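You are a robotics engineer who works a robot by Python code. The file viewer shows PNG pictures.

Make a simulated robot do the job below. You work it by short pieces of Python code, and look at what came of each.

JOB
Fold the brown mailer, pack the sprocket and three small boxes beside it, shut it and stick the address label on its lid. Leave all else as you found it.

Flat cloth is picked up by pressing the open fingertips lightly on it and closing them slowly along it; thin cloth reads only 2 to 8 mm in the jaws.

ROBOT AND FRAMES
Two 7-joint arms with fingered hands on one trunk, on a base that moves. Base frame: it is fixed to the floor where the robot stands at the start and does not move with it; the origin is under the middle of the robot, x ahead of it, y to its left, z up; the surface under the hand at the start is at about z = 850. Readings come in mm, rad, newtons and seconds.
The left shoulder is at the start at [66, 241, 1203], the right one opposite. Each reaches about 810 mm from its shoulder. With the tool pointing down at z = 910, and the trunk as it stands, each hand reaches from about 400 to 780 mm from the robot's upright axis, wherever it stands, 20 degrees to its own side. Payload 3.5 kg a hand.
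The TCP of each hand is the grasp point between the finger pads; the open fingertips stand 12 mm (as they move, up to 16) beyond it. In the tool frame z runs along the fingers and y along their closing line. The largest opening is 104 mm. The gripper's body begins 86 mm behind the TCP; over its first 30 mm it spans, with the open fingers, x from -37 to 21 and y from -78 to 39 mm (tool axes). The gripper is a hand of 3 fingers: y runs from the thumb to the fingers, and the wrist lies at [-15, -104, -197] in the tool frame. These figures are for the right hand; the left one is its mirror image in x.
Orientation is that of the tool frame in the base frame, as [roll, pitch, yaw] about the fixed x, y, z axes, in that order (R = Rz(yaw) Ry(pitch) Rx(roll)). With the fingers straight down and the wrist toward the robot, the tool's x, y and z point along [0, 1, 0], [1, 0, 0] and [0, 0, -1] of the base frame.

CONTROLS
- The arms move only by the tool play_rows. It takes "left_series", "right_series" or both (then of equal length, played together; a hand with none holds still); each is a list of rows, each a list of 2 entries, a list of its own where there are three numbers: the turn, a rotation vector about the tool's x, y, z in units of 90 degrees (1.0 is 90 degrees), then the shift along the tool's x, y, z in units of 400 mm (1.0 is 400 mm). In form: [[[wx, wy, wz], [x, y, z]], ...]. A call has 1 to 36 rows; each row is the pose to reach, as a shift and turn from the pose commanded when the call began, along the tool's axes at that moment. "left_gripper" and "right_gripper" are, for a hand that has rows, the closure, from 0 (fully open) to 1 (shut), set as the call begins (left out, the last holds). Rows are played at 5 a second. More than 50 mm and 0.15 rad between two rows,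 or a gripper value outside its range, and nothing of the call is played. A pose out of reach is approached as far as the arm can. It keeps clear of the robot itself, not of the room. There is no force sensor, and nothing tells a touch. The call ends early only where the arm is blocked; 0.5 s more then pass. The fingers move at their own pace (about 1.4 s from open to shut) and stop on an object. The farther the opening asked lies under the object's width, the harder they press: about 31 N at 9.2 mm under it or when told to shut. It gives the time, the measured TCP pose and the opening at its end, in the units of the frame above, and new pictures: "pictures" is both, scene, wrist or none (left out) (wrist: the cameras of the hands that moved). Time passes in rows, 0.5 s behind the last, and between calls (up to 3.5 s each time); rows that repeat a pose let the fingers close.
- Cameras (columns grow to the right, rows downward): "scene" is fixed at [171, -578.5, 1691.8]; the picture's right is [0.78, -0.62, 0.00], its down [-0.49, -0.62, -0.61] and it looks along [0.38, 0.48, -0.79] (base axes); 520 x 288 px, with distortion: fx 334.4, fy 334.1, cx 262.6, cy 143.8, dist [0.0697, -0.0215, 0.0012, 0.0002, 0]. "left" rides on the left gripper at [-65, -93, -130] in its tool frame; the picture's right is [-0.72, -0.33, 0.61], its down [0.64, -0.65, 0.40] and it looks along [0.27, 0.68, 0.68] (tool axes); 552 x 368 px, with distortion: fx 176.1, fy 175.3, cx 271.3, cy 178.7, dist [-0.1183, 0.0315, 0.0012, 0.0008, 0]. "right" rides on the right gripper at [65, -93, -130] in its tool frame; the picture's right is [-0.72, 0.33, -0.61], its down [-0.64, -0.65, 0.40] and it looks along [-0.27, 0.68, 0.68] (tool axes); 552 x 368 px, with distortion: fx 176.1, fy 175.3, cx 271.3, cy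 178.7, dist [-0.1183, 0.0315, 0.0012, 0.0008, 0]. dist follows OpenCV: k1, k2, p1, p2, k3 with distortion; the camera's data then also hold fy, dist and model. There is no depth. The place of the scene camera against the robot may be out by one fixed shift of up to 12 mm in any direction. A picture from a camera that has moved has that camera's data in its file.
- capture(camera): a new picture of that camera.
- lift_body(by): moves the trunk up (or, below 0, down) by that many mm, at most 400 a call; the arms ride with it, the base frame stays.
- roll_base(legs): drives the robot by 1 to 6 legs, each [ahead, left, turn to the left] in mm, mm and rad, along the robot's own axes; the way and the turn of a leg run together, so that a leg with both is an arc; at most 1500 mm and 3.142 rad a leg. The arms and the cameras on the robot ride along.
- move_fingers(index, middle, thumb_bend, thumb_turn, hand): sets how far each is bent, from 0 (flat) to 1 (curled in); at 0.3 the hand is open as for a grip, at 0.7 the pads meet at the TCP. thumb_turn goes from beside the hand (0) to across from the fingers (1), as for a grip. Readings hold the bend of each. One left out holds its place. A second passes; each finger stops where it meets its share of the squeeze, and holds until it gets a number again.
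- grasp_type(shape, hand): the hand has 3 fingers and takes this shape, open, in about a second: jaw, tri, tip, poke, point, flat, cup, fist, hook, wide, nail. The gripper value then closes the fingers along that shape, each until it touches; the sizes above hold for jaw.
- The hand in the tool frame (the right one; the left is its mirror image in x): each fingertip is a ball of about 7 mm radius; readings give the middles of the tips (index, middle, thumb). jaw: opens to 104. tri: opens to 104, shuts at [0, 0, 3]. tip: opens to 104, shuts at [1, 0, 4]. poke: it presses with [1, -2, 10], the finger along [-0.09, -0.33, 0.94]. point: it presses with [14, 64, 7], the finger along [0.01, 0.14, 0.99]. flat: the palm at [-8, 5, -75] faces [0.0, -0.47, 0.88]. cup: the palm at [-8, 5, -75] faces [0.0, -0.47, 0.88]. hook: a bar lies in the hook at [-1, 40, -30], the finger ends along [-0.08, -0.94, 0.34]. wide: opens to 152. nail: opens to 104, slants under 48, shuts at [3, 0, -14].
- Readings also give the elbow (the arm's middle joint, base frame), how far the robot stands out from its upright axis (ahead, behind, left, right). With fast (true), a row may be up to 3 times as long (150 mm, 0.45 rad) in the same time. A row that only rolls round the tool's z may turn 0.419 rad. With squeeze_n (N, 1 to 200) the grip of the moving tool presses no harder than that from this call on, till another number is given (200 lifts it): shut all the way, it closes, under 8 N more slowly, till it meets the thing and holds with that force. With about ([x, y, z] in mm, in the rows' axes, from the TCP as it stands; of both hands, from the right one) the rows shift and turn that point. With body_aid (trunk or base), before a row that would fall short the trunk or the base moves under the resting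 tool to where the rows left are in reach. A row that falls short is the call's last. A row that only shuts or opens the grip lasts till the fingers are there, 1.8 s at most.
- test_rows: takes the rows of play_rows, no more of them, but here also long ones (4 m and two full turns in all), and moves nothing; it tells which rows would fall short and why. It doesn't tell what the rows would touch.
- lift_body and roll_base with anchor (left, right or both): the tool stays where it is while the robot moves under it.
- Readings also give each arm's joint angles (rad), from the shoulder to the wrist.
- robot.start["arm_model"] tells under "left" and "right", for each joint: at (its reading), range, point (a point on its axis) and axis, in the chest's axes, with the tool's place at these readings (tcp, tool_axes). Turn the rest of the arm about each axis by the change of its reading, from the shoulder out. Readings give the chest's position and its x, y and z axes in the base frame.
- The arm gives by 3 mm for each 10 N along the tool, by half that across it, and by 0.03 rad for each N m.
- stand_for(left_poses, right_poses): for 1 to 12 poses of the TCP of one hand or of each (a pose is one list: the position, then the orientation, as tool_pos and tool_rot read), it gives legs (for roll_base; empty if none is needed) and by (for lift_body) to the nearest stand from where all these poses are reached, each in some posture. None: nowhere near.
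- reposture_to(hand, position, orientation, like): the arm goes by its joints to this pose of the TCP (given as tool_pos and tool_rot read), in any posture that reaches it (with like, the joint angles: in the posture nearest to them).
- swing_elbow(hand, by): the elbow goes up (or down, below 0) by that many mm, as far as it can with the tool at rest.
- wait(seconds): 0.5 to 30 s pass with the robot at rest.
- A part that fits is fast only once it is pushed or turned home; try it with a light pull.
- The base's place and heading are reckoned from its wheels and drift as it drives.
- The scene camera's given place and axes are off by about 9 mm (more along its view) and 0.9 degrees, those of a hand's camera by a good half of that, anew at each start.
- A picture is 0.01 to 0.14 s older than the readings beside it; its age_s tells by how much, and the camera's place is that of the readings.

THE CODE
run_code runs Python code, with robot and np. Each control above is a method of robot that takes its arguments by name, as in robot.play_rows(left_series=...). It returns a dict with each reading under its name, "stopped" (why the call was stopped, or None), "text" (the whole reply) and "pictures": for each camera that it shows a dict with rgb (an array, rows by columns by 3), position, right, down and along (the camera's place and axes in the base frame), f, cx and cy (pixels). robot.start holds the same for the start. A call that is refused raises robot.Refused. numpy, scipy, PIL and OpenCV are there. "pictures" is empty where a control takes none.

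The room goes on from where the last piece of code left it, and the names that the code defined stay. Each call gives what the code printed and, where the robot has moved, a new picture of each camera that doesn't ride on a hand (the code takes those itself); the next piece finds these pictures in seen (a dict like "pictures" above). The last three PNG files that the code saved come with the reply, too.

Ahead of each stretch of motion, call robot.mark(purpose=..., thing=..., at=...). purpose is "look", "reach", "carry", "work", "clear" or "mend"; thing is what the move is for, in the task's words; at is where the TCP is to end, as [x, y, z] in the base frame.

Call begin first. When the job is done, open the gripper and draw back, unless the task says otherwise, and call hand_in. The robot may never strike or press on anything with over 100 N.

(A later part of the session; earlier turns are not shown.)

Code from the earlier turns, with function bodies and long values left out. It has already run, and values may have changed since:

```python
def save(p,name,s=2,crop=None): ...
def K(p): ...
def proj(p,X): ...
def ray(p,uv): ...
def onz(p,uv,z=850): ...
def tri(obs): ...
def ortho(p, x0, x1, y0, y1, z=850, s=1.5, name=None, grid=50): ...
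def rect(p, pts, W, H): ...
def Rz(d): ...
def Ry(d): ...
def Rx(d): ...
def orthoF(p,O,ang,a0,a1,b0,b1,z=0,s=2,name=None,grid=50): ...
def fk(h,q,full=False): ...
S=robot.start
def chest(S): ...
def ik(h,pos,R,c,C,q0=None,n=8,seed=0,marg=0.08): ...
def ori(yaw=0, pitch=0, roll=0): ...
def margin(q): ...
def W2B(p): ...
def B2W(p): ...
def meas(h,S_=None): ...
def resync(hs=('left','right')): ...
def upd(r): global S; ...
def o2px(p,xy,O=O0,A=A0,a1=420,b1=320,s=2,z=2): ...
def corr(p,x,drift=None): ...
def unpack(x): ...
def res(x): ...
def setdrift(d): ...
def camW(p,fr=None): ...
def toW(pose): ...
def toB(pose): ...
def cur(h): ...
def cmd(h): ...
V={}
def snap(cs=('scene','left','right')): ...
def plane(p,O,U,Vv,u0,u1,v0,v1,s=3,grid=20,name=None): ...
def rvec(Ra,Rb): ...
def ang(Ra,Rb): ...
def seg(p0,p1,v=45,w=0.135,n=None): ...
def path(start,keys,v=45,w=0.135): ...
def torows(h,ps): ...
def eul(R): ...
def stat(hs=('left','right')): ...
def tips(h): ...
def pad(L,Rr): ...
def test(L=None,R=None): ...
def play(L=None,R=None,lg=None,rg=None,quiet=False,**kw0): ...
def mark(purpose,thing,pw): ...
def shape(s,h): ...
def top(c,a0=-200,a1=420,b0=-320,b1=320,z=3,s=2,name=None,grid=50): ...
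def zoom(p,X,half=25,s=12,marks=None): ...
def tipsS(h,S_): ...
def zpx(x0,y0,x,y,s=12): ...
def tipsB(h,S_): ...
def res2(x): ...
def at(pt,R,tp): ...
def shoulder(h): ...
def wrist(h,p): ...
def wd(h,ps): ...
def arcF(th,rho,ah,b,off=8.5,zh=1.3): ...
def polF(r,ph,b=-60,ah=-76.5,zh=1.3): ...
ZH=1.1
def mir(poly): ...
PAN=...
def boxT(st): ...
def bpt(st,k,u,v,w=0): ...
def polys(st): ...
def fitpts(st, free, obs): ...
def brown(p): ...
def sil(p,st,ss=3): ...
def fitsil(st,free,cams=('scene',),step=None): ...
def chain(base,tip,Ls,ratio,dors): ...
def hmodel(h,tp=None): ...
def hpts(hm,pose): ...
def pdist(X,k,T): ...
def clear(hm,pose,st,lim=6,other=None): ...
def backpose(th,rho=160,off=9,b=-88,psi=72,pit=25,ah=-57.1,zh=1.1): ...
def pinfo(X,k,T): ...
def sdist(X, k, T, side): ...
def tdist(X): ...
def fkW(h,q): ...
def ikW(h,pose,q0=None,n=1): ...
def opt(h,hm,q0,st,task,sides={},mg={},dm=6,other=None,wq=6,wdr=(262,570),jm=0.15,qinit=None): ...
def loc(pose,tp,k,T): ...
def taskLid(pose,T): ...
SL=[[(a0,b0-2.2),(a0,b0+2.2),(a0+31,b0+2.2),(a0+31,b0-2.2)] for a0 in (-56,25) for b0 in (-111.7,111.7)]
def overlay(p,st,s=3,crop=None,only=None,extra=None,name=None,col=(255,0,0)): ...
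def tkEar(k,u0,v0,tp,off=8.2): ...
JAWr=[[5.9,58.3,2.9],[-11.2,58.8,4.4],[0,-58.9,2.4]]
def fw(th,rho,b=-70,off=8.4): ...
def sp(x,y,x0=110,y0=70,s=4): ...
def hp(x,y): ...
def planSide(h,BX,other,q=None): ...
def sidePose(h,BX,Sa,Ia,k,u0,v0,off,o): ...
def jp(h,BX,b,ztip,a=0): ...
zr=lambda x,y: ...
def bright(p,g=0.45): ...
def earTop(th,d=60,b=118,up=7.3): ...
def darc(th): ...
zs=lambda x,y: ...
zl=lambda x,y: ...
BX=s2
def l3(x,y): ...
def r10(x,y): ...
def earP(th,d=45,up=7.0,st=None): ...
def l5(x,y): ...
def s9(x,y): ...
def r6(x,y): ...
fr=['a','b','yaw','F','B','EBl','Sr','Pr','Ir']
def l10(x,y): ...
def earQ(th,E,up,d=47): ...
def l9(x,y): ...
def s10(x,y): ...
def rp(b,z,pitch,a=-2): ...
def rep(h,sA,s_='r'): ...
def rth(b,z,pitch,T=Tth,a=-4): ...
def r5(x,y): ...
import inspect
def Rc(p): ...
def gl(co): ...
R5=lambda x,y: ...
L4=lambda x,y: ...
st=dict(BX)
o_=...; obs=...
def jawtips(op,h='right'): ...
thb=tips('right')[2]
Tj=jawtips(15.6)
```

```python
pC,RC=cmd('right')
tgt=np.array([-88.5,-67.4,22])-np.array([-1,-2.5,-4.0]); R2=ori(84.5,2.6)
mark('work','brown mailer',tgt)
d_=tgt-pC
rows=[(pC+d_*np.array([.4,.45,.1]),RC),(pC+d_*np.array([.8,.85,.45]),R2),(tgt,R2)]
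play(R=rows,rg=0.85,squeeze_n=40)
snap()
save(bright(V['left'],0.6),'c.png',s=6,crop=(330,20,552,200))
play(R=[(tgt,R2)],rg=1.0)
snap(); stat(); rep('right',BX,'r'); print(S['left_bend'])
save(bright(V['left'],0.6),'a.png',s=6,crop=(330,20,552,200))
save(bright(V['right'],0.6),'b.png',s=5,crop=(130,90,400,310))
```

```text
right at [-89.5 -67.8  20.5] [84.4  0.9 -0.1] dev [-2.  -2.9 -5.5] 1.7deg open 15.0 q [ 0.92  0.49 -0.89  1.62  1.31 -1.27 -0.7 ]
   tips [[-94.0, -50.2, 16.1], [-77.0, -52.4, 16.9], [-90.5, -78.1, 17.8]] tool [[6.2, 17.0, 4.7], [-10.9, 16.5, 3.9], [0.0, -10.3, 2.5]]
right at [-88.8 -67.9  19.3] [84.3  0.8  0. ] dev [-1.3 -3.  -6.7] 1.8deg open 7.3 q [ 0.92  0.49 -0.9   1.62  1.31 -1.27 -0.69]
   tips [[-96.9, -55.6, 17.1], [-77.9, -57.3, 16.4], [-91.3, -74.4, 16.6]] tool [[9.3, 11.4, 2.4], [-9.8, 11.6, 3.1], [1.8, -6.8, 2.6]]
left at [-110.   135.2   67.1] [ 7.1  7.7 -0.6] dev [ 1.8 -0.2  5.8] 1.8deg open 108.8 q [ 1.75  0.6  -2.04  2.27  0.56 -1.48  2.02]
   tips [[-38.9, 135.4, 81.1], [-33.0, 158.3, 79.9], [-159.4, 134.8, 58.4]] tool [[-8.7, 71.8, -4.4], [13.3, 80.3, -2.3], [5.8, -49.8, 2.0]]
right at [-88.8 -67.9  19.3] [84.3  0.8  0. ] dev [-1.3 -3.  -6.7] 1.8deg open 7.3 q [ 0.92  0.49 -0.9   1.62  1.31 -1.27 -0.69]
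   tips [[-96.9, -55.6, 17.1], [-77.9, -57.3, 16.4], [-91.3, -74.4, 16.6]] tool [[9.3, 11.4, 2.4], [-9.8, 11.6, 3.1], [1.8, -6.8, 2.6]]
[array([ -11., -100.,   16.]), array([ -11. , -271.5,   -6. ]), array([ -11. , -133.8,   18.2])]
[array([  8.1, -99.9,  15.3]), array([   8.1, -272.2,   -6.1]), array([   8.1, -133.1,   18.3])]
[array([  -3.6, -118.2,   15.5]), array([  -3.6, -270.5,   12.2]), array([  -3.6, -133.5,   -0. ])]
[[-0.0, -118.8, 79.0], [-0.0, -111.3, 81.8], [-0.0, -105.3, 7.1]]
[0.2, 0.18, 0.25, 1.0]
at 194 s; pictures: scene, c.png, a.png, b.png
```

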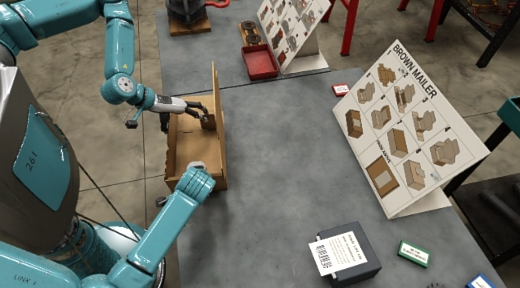

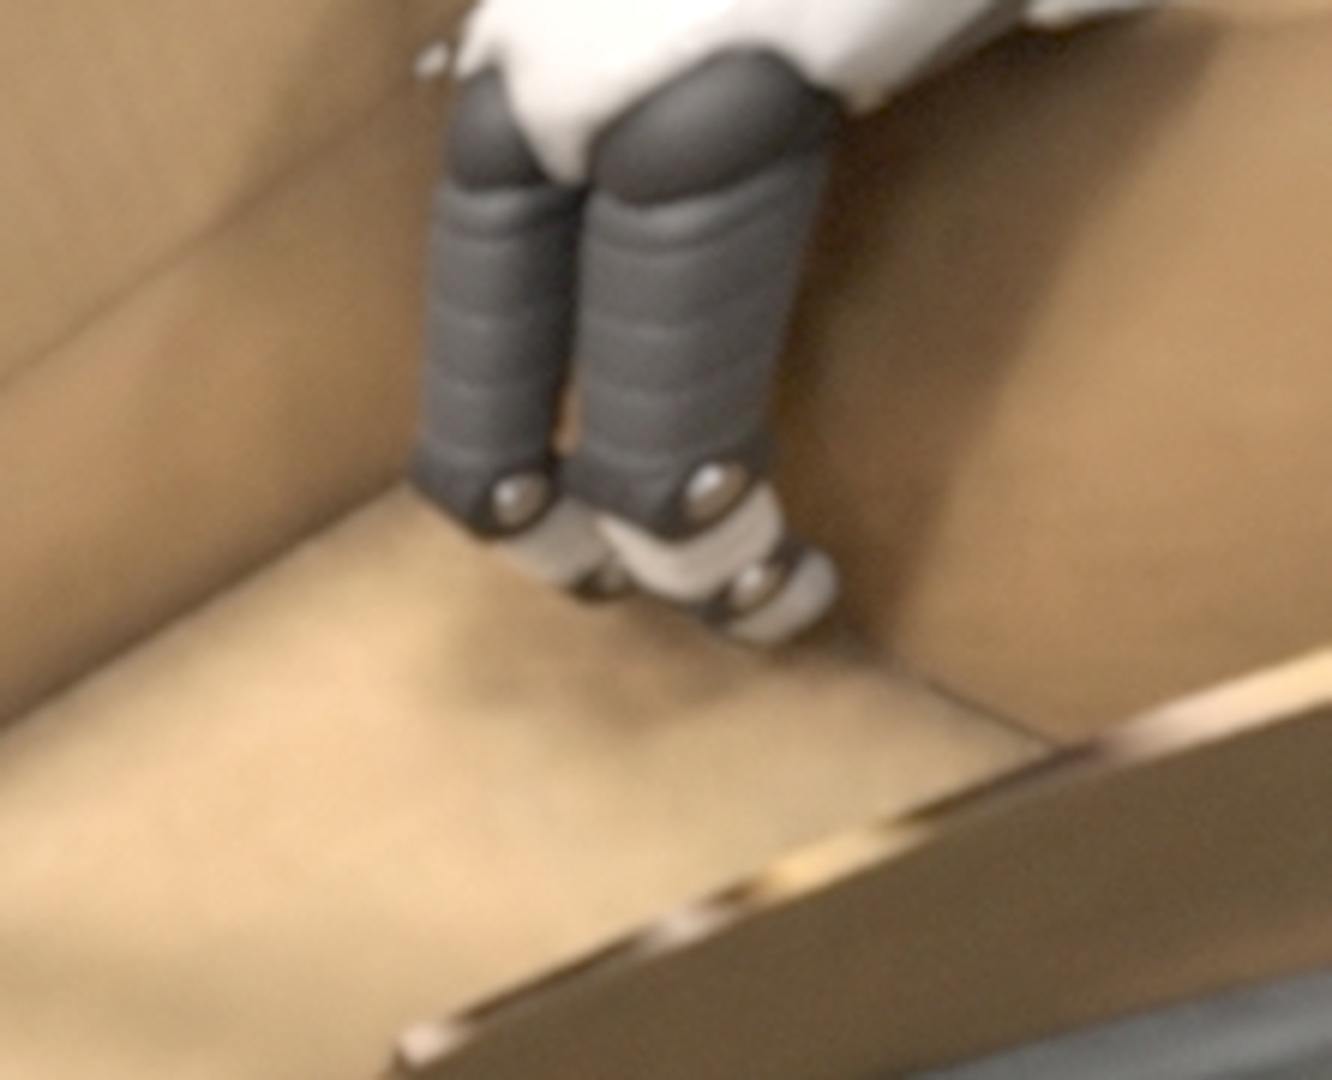

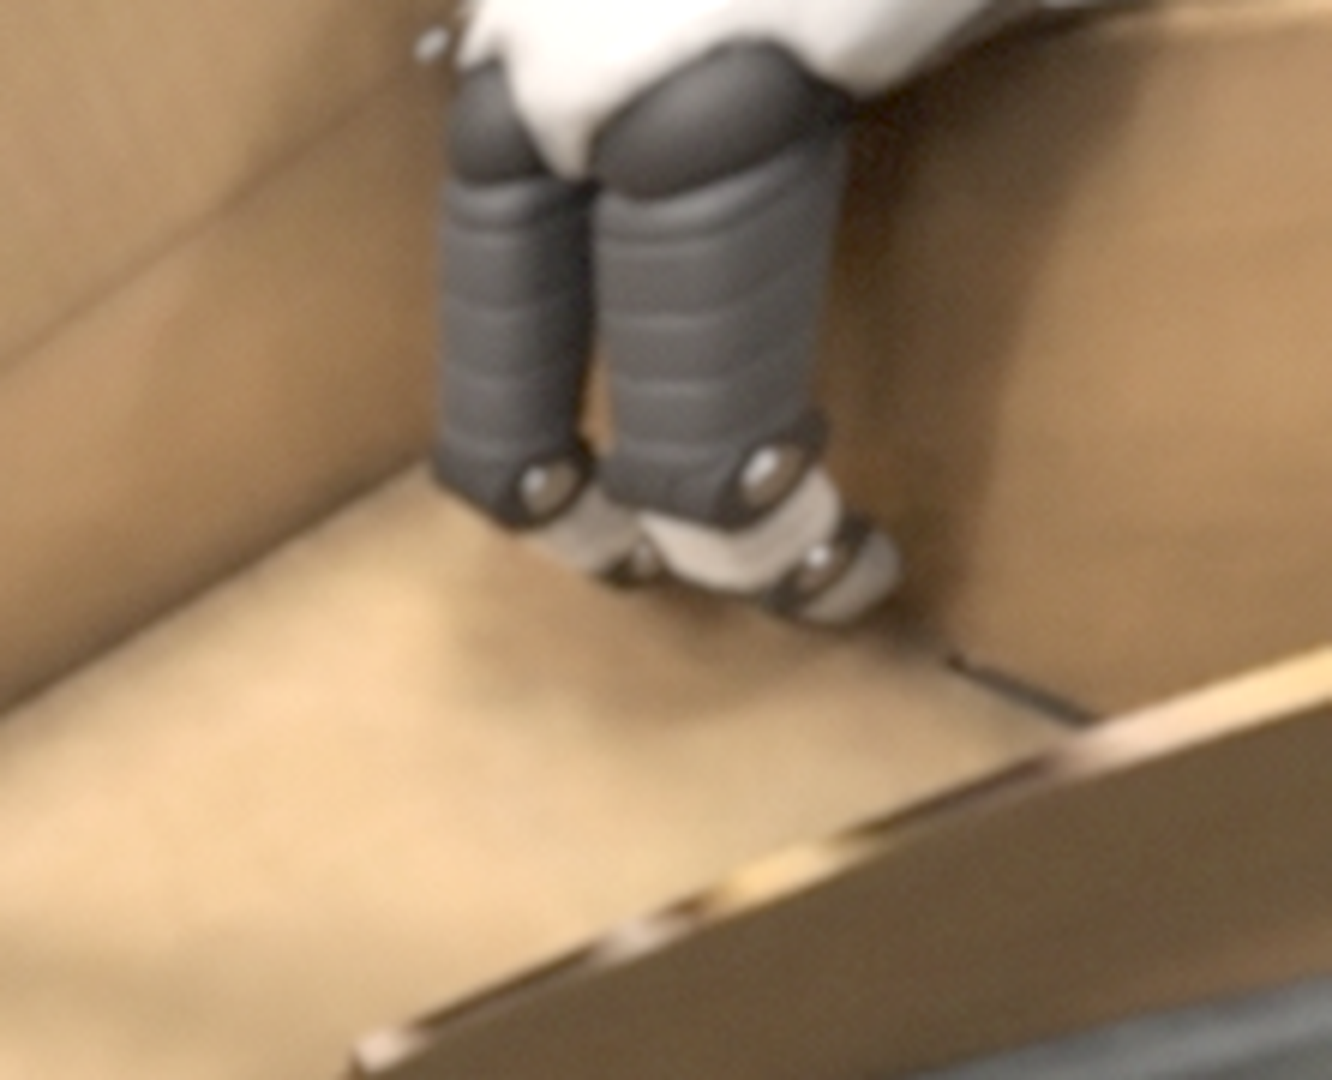

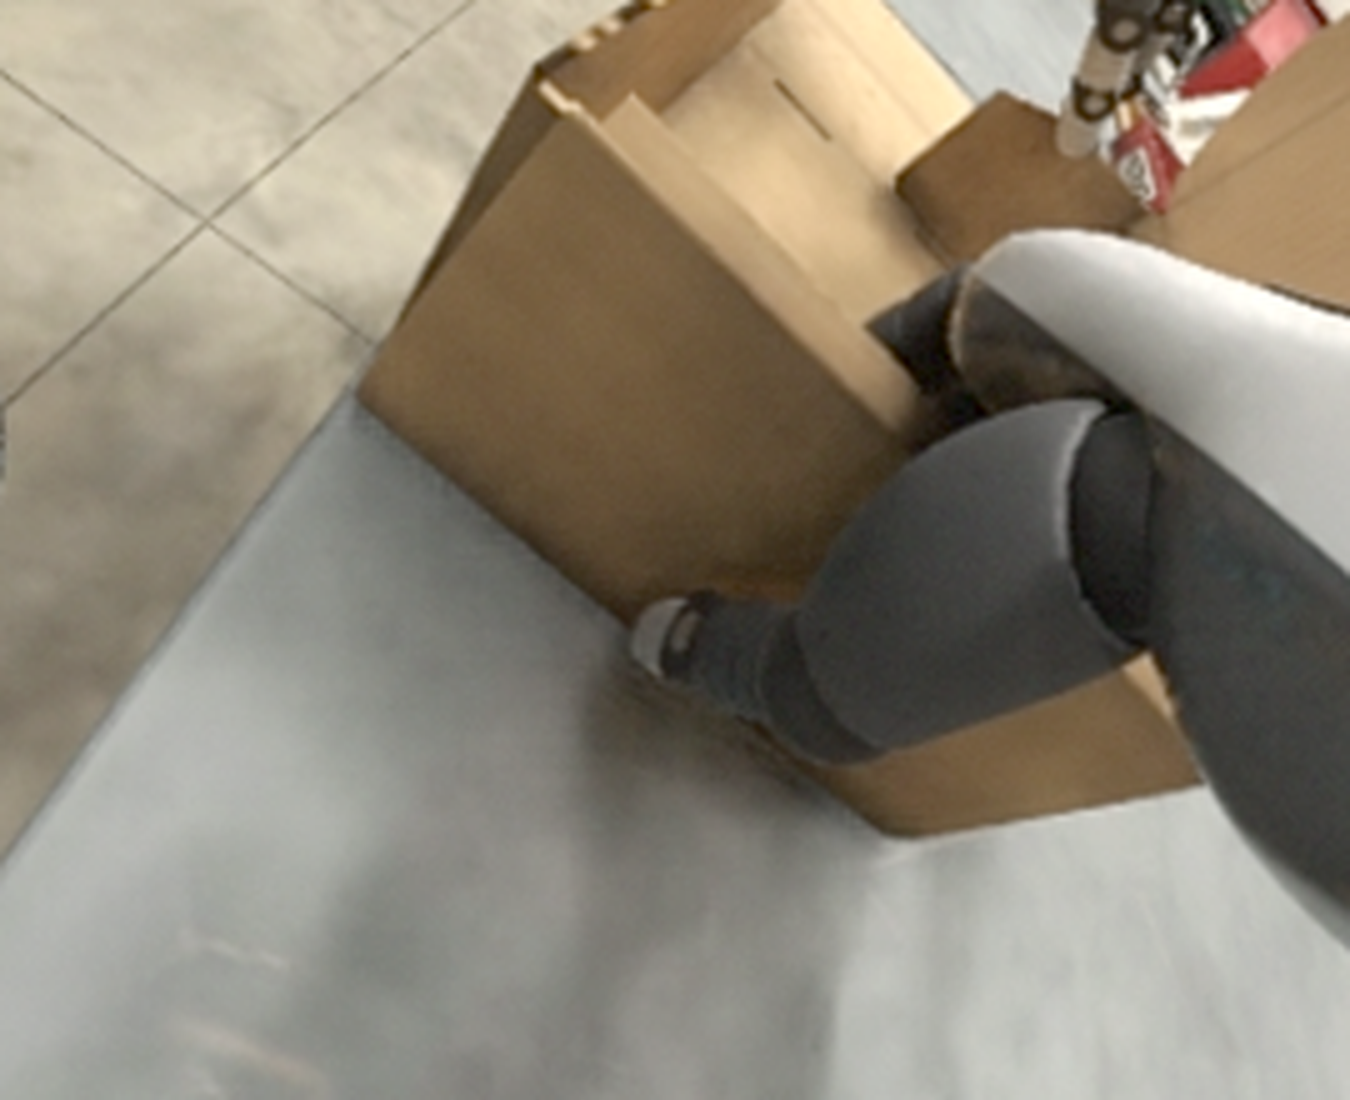

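```python
import linecache
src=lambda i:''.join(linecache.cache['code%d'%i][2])
mv=[i for i in range(60,127) if 'play(' in src(i) or 'move_fingers' in src(i)]
print(mv)
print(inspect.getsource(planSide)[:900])
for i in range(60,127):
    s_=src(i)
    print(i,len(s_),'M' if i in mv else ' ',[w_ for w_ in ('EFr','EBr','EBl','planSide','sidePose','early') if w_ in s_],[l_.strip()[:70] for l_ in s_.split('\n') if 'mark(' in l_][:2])
```

```text
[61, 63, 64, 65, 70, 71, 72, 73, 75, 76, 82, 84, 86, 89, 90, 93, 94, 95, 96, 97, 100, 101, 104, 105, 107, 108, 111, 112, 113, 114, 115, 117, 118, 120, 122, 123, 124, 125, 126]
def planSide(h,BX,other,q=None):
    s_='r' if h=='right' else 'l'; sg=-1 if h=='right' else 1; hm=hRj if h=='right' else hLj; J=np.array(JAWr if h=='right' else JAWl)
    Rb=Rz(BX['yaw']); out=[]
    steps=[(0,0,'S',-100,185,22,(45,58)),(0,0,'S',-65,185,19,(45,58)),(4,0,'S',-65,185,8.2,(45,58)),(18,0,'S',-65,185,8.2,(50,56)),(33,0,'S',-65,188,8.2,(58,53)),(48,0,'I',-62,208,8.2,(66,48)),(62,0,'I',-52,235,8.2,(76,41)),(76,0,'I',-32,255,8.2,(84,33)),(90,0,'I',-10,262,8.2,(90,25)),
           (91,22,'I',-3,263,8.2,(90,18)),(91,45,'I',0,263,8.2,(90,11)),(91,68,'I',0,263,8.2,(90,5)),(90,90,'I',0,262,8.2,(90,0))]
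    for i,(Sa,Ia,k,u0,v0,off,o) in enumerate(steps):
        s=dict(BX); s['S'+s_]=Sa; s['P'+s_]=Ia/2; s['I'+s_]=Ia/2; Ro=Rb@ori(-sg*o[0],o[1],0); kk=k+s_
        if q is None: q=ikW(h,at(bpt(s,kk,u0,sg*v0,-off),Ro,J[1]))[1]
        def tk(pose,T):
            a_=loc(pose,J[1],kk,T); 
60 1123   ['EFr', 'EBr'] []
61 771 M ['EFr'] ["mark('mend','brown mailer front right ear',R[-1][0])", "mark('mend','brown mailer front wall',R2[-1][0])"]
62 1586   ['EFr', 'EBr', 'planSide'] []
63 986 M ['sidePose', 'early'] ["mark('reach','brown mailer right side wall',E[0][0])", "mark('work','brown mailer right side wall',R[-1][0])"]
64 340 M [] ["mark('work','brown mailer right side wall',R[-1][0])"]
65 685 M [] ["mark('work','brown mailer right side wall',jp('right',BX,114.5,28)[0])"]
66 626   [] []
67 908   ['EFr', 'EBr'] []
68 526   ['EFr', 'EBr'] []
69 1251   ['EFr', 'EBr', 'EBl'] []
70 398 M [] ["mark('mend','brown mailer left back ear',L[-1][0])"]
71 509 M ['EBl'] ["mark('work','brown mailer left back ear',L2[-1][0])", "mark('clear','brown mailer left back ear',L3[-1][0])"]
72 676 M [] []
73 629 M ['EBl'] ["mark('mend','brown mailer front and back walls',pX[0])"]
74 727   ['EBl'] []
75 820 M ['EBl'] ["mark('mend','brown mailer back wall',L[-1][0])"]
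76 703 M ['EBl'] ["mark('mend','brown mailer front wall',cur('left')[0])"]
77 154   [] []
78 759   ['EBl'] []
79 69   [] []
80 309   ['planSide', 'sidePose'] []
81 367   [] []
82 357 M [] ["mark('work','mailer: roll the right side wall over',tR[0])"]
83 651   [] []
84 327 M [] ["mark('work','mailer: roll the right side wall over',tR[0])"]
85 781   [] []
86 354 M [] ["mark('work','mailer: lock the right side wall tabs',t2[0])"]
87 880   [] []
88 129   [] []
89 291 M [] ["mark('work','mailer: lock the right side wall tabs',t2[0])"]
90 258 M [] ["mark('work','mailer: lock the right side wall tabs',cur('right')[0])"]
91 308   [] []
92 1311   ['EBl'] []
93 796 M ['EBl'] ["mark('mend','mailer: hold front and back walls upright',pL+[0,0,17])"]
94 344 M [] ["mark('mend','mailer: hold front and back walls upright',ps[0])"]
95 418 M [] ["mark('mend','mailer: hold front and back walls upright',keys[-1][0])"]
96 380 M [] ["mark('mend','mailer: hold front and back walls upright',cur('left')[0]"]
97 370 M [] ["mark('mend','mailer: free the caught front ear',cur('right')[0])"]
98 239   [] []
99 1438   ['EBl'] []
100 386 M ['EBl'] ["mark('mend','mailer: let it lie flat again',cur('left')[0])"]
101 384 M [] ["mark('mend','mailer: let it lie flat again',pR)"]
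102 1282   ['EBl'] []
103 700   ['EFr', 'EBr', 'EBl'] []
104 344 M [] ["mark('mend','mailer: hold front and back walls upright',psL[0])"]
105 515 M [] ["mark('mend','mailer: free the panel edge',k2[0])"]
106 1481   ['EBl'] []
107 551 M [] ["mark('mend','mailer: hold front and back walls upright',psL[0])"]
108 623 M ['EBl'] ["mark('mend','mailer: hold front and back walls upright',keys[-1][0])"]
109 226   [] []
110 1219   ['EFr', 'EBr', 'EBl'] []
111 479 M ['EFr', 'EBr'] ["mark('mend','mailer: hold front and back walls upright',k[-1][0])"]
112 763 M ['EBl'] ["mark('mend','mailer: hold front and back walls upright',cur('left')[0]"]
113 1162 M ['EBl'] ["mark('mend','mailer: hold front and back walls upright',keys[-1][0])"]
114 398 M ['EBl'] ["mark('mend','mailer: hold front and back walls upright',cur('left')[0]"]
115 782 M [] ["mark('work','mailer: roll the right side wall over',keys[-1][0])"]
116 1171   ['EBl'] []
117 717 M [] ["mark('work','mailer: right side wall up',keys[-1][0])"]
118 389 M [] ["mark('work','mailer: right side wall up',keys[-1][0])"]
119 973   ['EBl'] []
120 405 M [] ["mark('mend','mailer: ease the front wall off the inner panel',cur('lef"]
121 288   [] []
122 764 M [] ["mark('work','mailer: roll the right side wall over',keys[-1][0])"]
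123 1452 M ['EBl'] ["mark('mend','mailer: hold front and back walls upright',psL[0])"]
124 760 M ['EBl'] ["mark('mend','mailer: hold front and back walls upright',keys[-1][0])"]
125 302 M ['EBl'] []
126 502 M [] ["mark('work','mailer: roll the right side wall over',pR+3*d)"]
at 194 s; pictures: none, as the robot has not moved
```

```python
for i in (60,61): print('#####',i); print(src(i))
obs=[(V['right'],'Sr',-77.5,-118,R5(358,397)),(V['right'],'Sr',77.5,-118,R5(893,838)),(V['right'],'Sr',-77.5,-197,R5(563,112)),
(V['right'],'F',-154.6,-115.8,R5(537,68)),(V['right'],'base',-56,111.7,R5(777,81)),(V['right'],'base',-25,111.7,R5(831,139)),(V['right'],'EBl',79,187,R5(896,184)),(V['right'],'EBl',138,187,R5(1001,92))]
o_=fitpts(BX,['a','b','yaw','F','EBl','Sr'],obs)
st=dict(o_); st.update(Pr=85,Ir=95)
overlay(bright(V['right'],0.6),st,s=3,name='b.png',crop=(100,0,552,330))
overlay(bright(V['left'],0.6),st,s=4,crop=(200,0,552,320),name='c.png')
overlay(V['scene'],st,5,(110,40,260,230),name='a.png');
```

```text
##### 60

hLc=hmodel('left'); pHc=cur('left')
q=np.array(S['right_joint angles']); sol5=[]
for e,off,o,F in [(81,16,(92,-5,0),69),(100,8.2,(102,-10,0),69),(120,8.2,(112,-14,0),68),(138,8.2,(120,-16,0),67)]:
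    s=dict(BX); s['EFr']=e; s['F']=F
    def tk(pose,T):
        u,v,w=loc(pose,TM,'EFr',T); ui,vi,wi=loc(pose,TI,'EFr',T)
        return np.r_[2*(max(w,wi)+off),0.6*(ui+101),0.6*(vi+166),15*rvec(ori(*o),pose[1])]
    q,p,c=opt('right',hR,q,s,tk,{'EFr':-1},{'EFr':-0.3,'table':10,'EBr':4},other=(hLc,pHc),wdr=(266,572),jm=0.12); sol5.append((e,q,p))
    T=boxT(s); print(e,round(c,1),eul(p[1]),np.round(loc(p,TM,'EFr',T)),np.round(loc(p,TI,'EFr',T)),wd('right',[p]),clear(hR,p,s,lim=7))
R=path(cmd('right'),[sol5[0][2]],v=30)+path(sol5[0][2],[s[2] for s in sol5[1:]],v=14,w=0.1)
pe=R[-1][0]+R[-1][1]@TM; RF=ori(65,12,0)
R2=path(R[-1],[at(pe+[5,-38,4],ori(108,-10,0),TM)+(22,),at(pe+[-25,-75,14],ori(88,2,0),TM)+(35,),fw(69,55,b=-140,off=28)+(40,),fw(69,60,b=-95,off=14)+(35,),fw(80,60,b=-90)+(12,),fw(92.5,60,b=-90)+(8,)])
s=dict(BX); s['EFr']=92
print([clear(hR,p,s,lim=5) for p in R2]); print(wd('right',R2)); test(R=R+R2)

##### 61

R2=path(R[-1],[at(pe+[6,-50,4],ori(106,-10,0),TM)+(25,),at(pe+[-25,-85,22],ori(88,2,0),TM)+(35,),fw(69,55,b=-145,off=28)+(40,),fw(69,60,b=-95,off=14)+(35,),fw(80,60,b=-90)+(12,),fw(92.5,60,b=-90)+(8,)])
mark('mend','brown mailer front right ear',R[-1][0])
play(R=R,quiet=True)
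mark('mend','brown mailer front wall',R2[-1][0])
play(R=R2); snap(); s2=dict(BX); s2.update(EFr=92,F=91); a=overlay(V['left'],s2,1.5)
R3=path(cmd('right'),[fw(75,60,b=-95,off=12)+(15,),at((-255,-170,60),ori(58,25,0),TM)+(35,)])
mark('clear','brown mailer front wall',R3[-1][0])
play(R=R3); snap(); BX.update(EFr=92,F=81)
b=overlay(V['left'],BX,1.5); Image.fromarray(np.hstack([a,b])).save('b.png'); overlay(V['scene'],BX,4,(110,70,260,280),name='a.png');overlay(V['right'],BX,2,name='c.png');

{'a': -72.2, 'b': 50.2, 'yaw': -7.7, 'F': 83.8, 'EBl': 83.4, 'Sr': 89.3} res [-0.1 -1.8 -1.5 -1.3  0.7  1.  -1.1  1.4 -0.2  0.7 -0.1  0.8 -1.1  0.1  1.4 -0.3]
at 194 s; pictures: b.png, c.png, a.png
```

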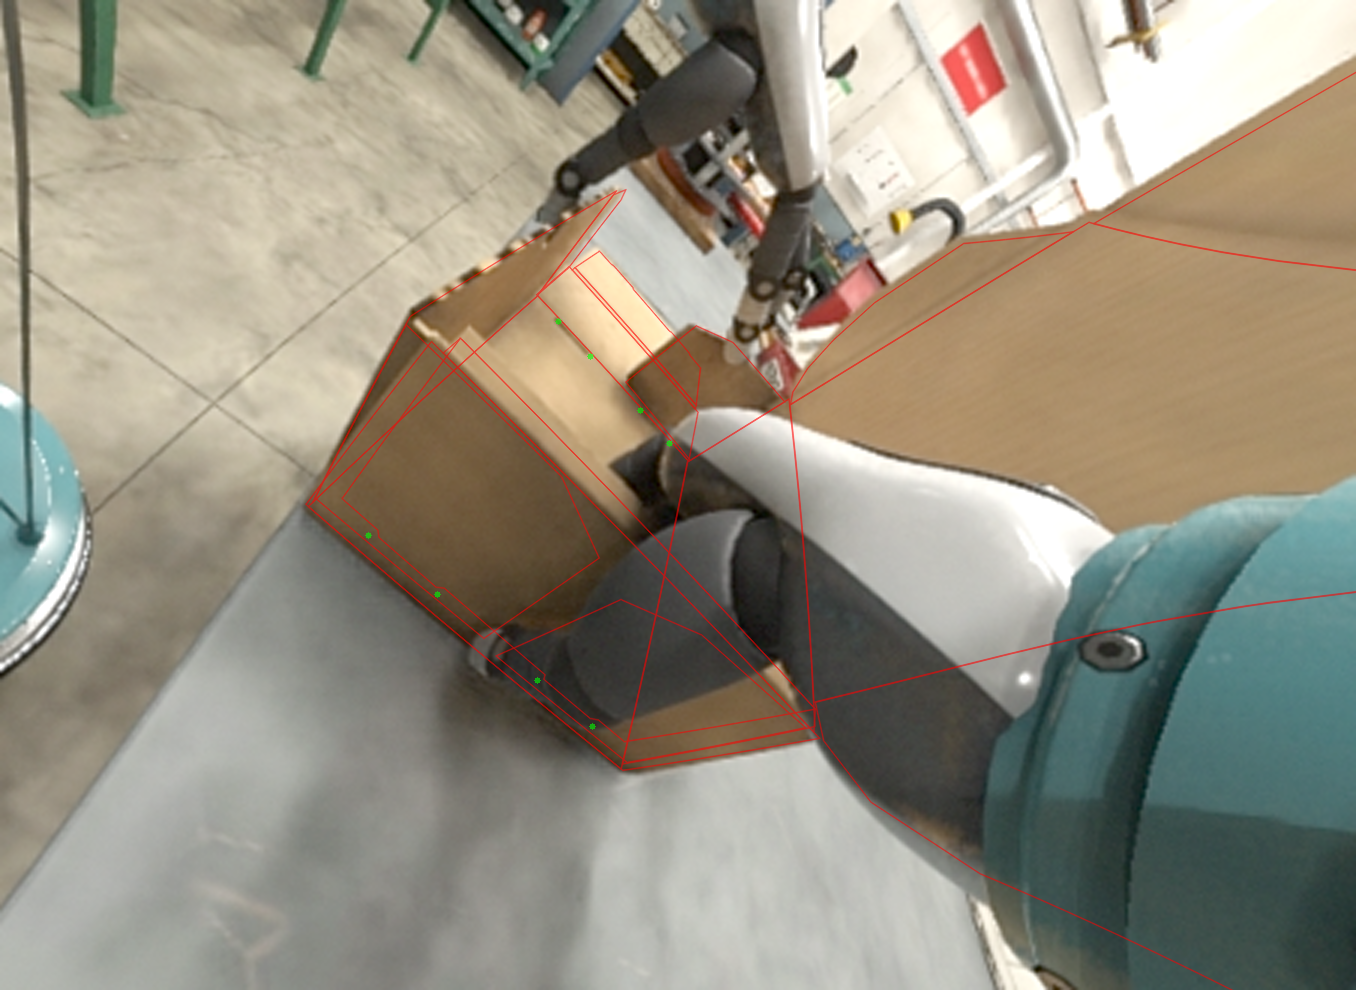

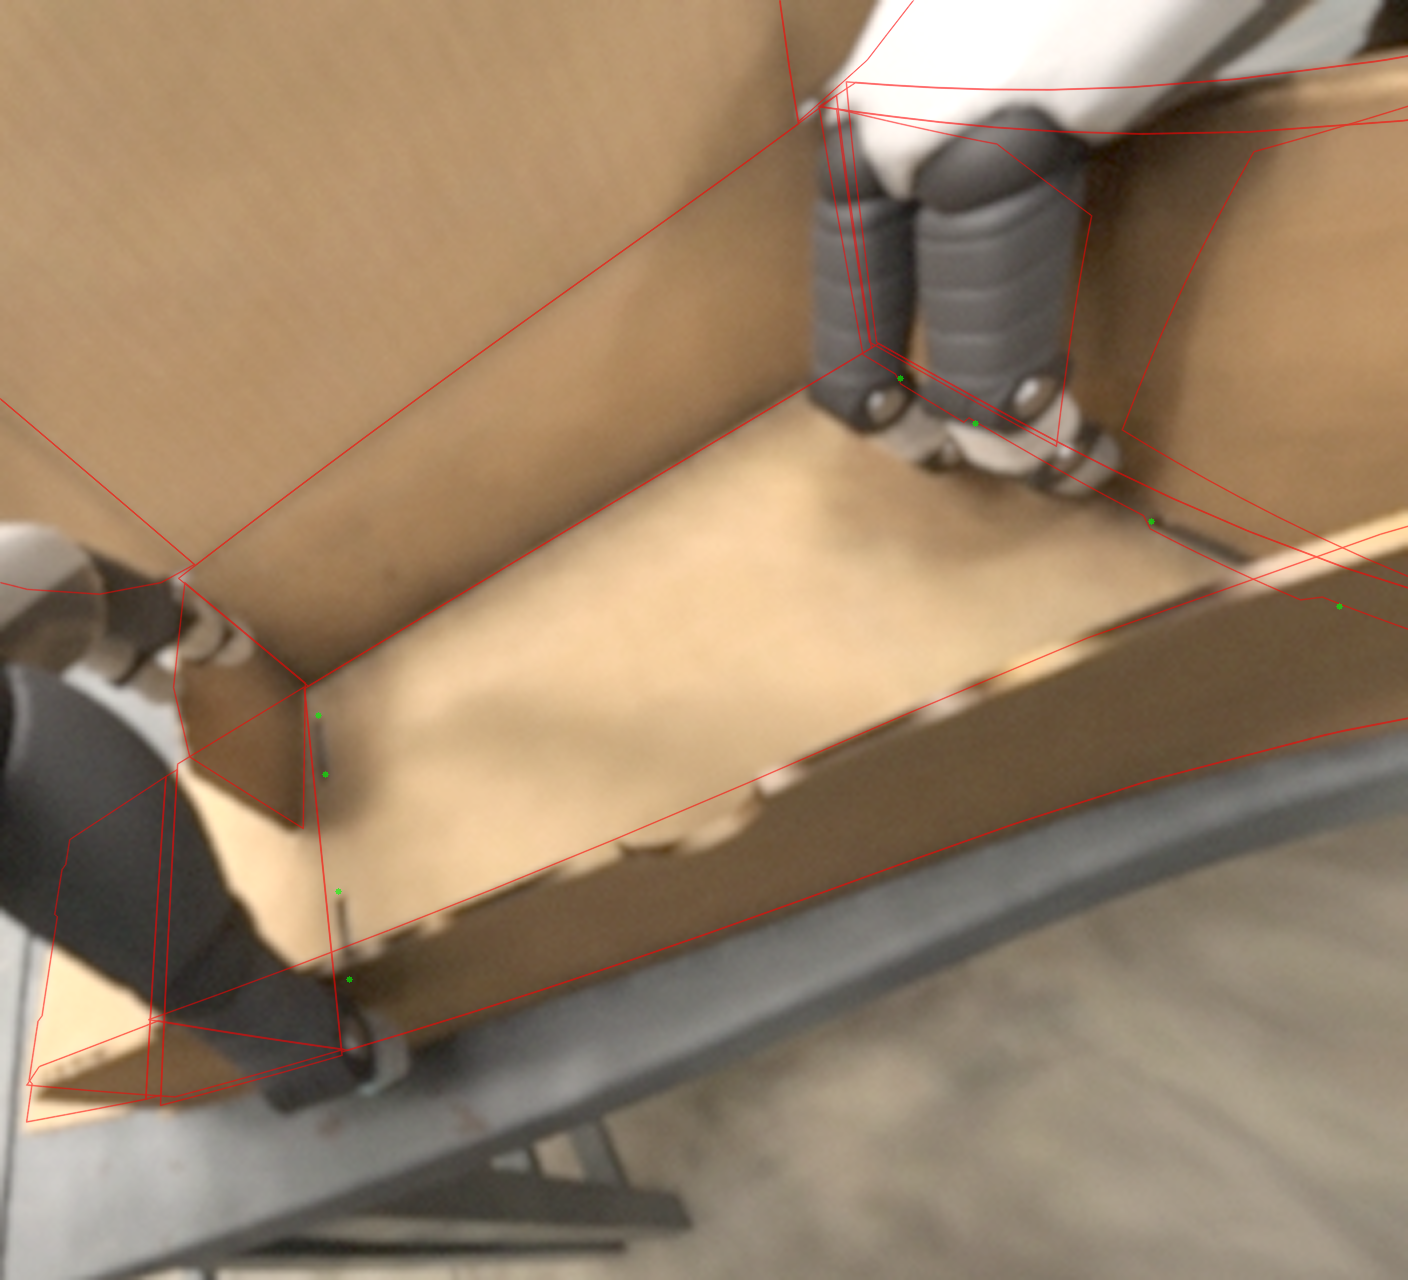

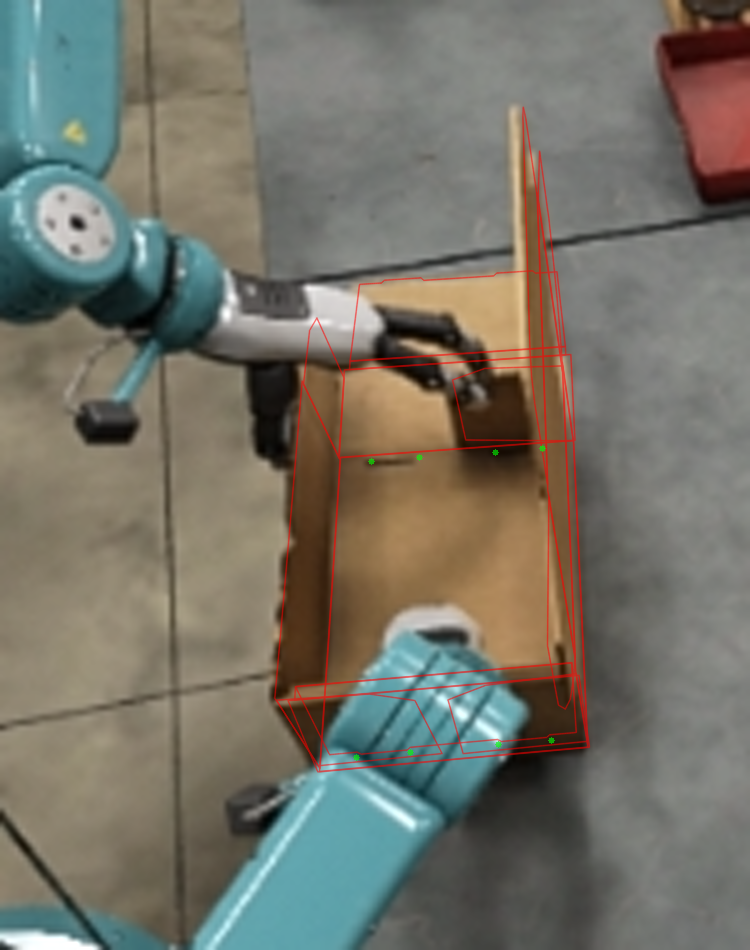

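```python
BX.update(o_); BX.update(Pr=75,Ir=105)
save(bright(V['left'],0.7),'a.png',s=10,crop=(440,0,552,160))
save(bright(V['right'],0.8),'b.png',s=12,crop=(225,90,335,190))
def inbox(X,st=None):
    R_,t_=boxT(st or BX)['base']; return (np.array(X)-t_)@R_+[0,0,ZH]
print(inbox(V['right']['position']),inbox(V['left']['position']),ZH)
```

```text
[ -63.74258706 -218.33313961  148.45680156] [-139.23094307   -5.51720983  183.24992378] 1.1
at 194 s; pictures: a.png, b.png
```

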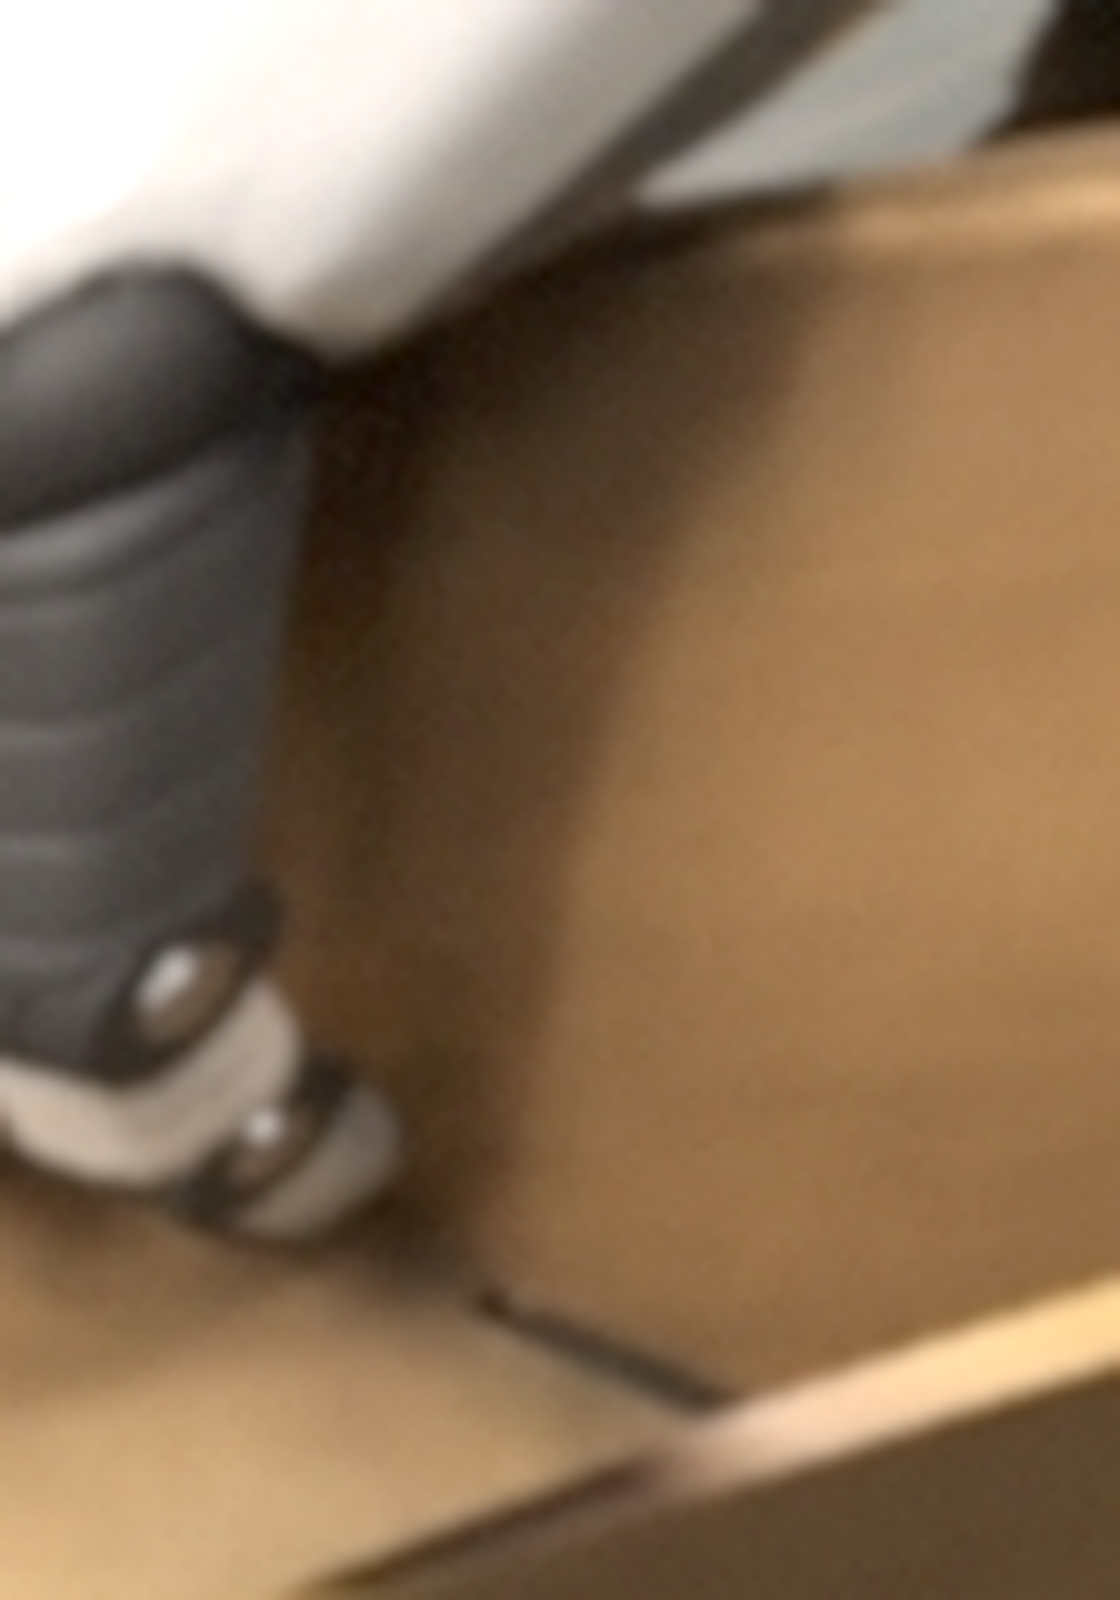

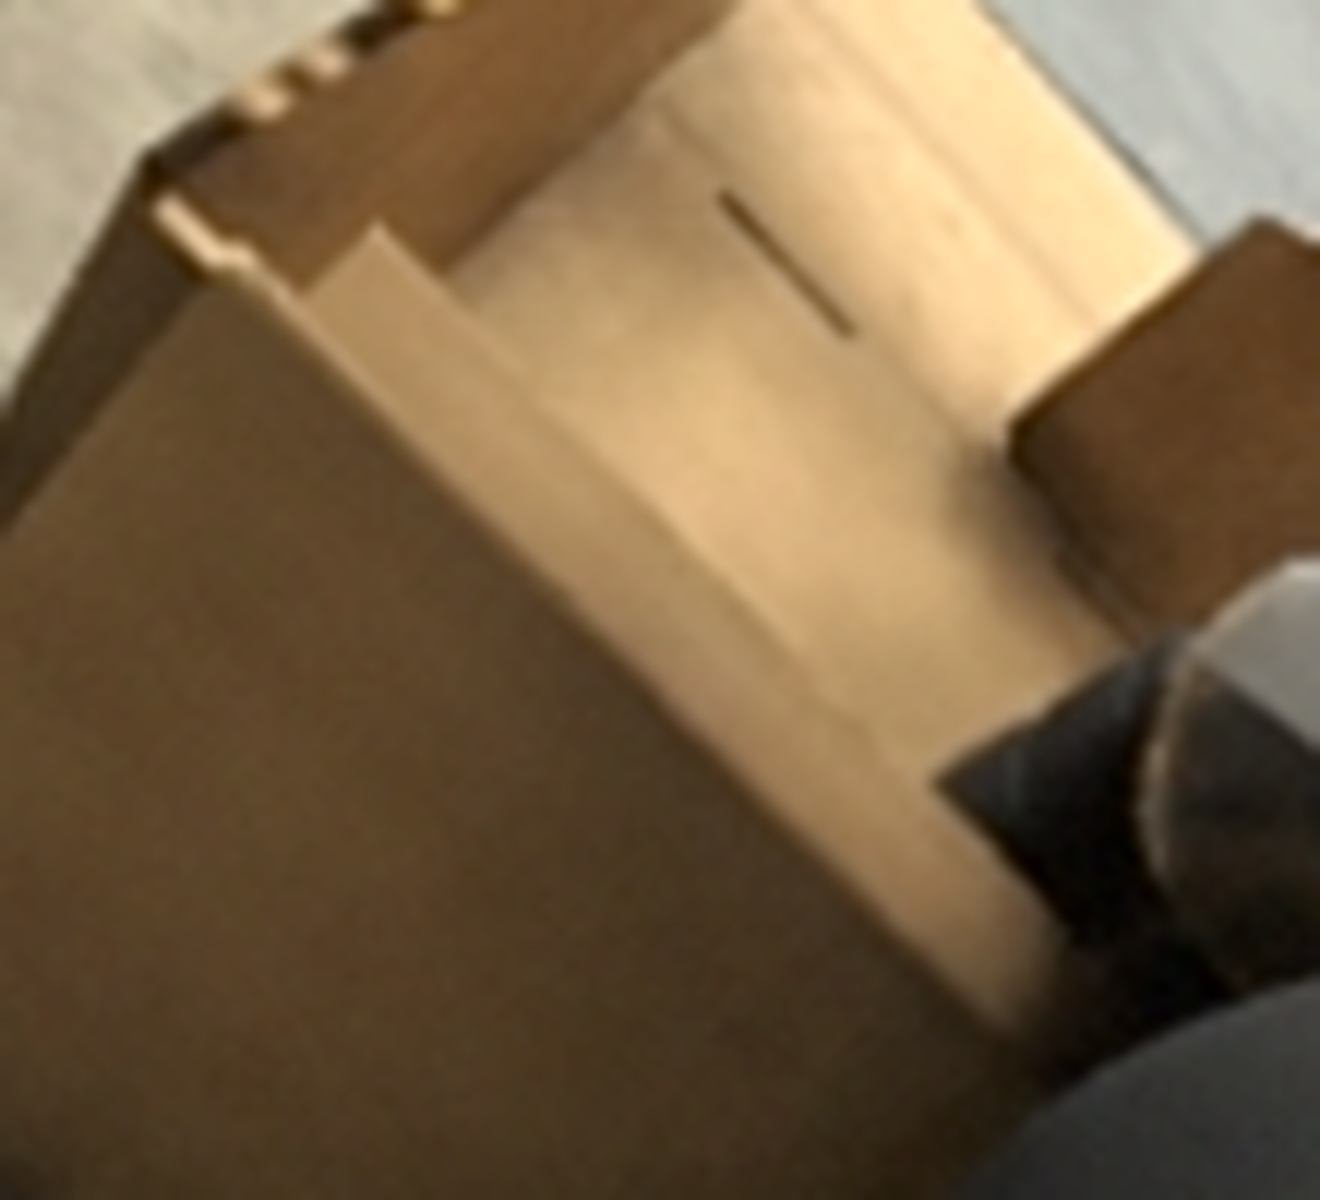

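```python
def sect(cam,px,st=None):
    # line (in the box's b,z plane) on which an edge parallel to a lies
    R_,t_=boxT(st or BX)['base']; c_=inbox(V[cam]['position'],st); d_=ray(V[cam],px)@R_
    return c_[1:],d_[:,1:]/np.linalg.norm(d_[:,1:],axis=1,keepdims=True)
def cross2(A,B):
    (c1,d1),(c2,d2)=A,B; t_=np.linalg.solve(np.c_[d1.mean(0),-d2.mean(0)],c2-c1); return (c1+t_[0]*d1.mean(0)).round(1)
R12=lambda x,y:(225+x/12,90+y/12); L10=lambda x,y:(440+x/10,y/10)
ri=sect('right',[R12(378,230),R12(940,785)]); ro=sect('right',[R12(235,275),R12(1010,1040)])
lt=sect('left',[L10(640,212),L10(980,150)]); lu=sect('left',[L10(830,205),L10(1120,175)]); ll=sect('left',[L10(830,250),L10(1120,228)])
for n_,x in (('ri',ri),('ro',ro),('lt',lt),('lu',lu),('ll',ll)): print(n_,np.degrees(np.arctan2(x[1][:,1],x[1][:,0])).round(2))
print('inner x ll',cross2(ri,ll),'inner x lu',cross2(ri,lu),'inner x lt',cross2(ri,lt),'outer x lt',cross2(ro,lt))
for q_ in [(487,1308),(720,1412),(700,1385),(510,1298)]:
    print(inbox(onz(V['left'],L10(*q_),2.3)).round(1))
```

```text
ri [-30.77 -30.33]
ro [-34.17 -33.87]
lt [-137.51 -137.8 ]
lu [-137.35 -137.26]
ll [-136.76 -136.65]
inner x ll [-110.2   84.6] inner x lu [-111.6   85.4] inner x lt [-112.3   85.9] outer x lt [-118.    80.7]
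[[ -26.4 -111.6    2.3]]
[[ -43.1 -112.     2.3]]
[[ -40.3 -113.1    2.3]]
[[ -26.4 -113.     2.3]]
at 194 s; pictures: none, as the robot has not moved
```

```python
pC,RC=cmd('right')
R2=ori(84,-3); tgt=pC+np.array([0,0,-11.0])
mark('work','mailer: lock the right side wall tabs',tgt)
play(R=path((pC,RC),[(tgt,R2)],v=4))
snap(); stat()
save(bright(V['left'],0.7),'a.png',s=10,crop=(440,0,552,160))
save(bright(V['right'],0.8),'b.png',s=12,crop=(225,90,335,190))
```

```text
right at [-91.1 -67.4  16.2] [84.1 -3.7 -0.2] dev [-3.6 -2.5  1.2] 0.7deg open 7.2 q [ 0.96  0.46 -0.94  1.61  1.25 -1.31 -0.64]
   tips [[-98.6, -56.7, 12.2], [-80.3, -58.5, 12.0], [-95.2, -74.2, 14.3]] tool [[8.5, 10.1, 3.3], [-9.8, 10.2, 3.6], [3.3, -7.1, 2.3]]
left at [-110.2  136.    65.8] [ 7.   7.4 -0.6] dev [1.7 0.6 4.5] 1.5deg open 108.6 q [ 1.75  0.6  -2.04  2.26  0.56 -1.48  2.02]
   tips [[-39.0, 136.2, 79.5], [-34.3, 165.0, 78.6], [-160.5, 135.9, 57.4]] tool [[-8.7, 71.8, -4.4], [19.3, 79.8, -2.7], [6.1, -50.6, 1.8]]
right at [-91.1 -67.4  16.2] [84.1 -3.7 -0.2] dev [-3.6 -2.5  1.2] 0.7deg open 7.2 q [ 0.96  0.46 -0.94  1.61  1.25 -1.31 -0.64]
   tips [[-98.6, -56.7, 12.2], [-80.3, -58.5, 12.0], [-95.2, -74.2, 14.3]] tool [[8.5, 10.1, 3.3], [-9.8, 10.2, 3.6], [3.3, -7.1, 2.3]]
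at 195 s; pictures: scene, a.png, b.png
```

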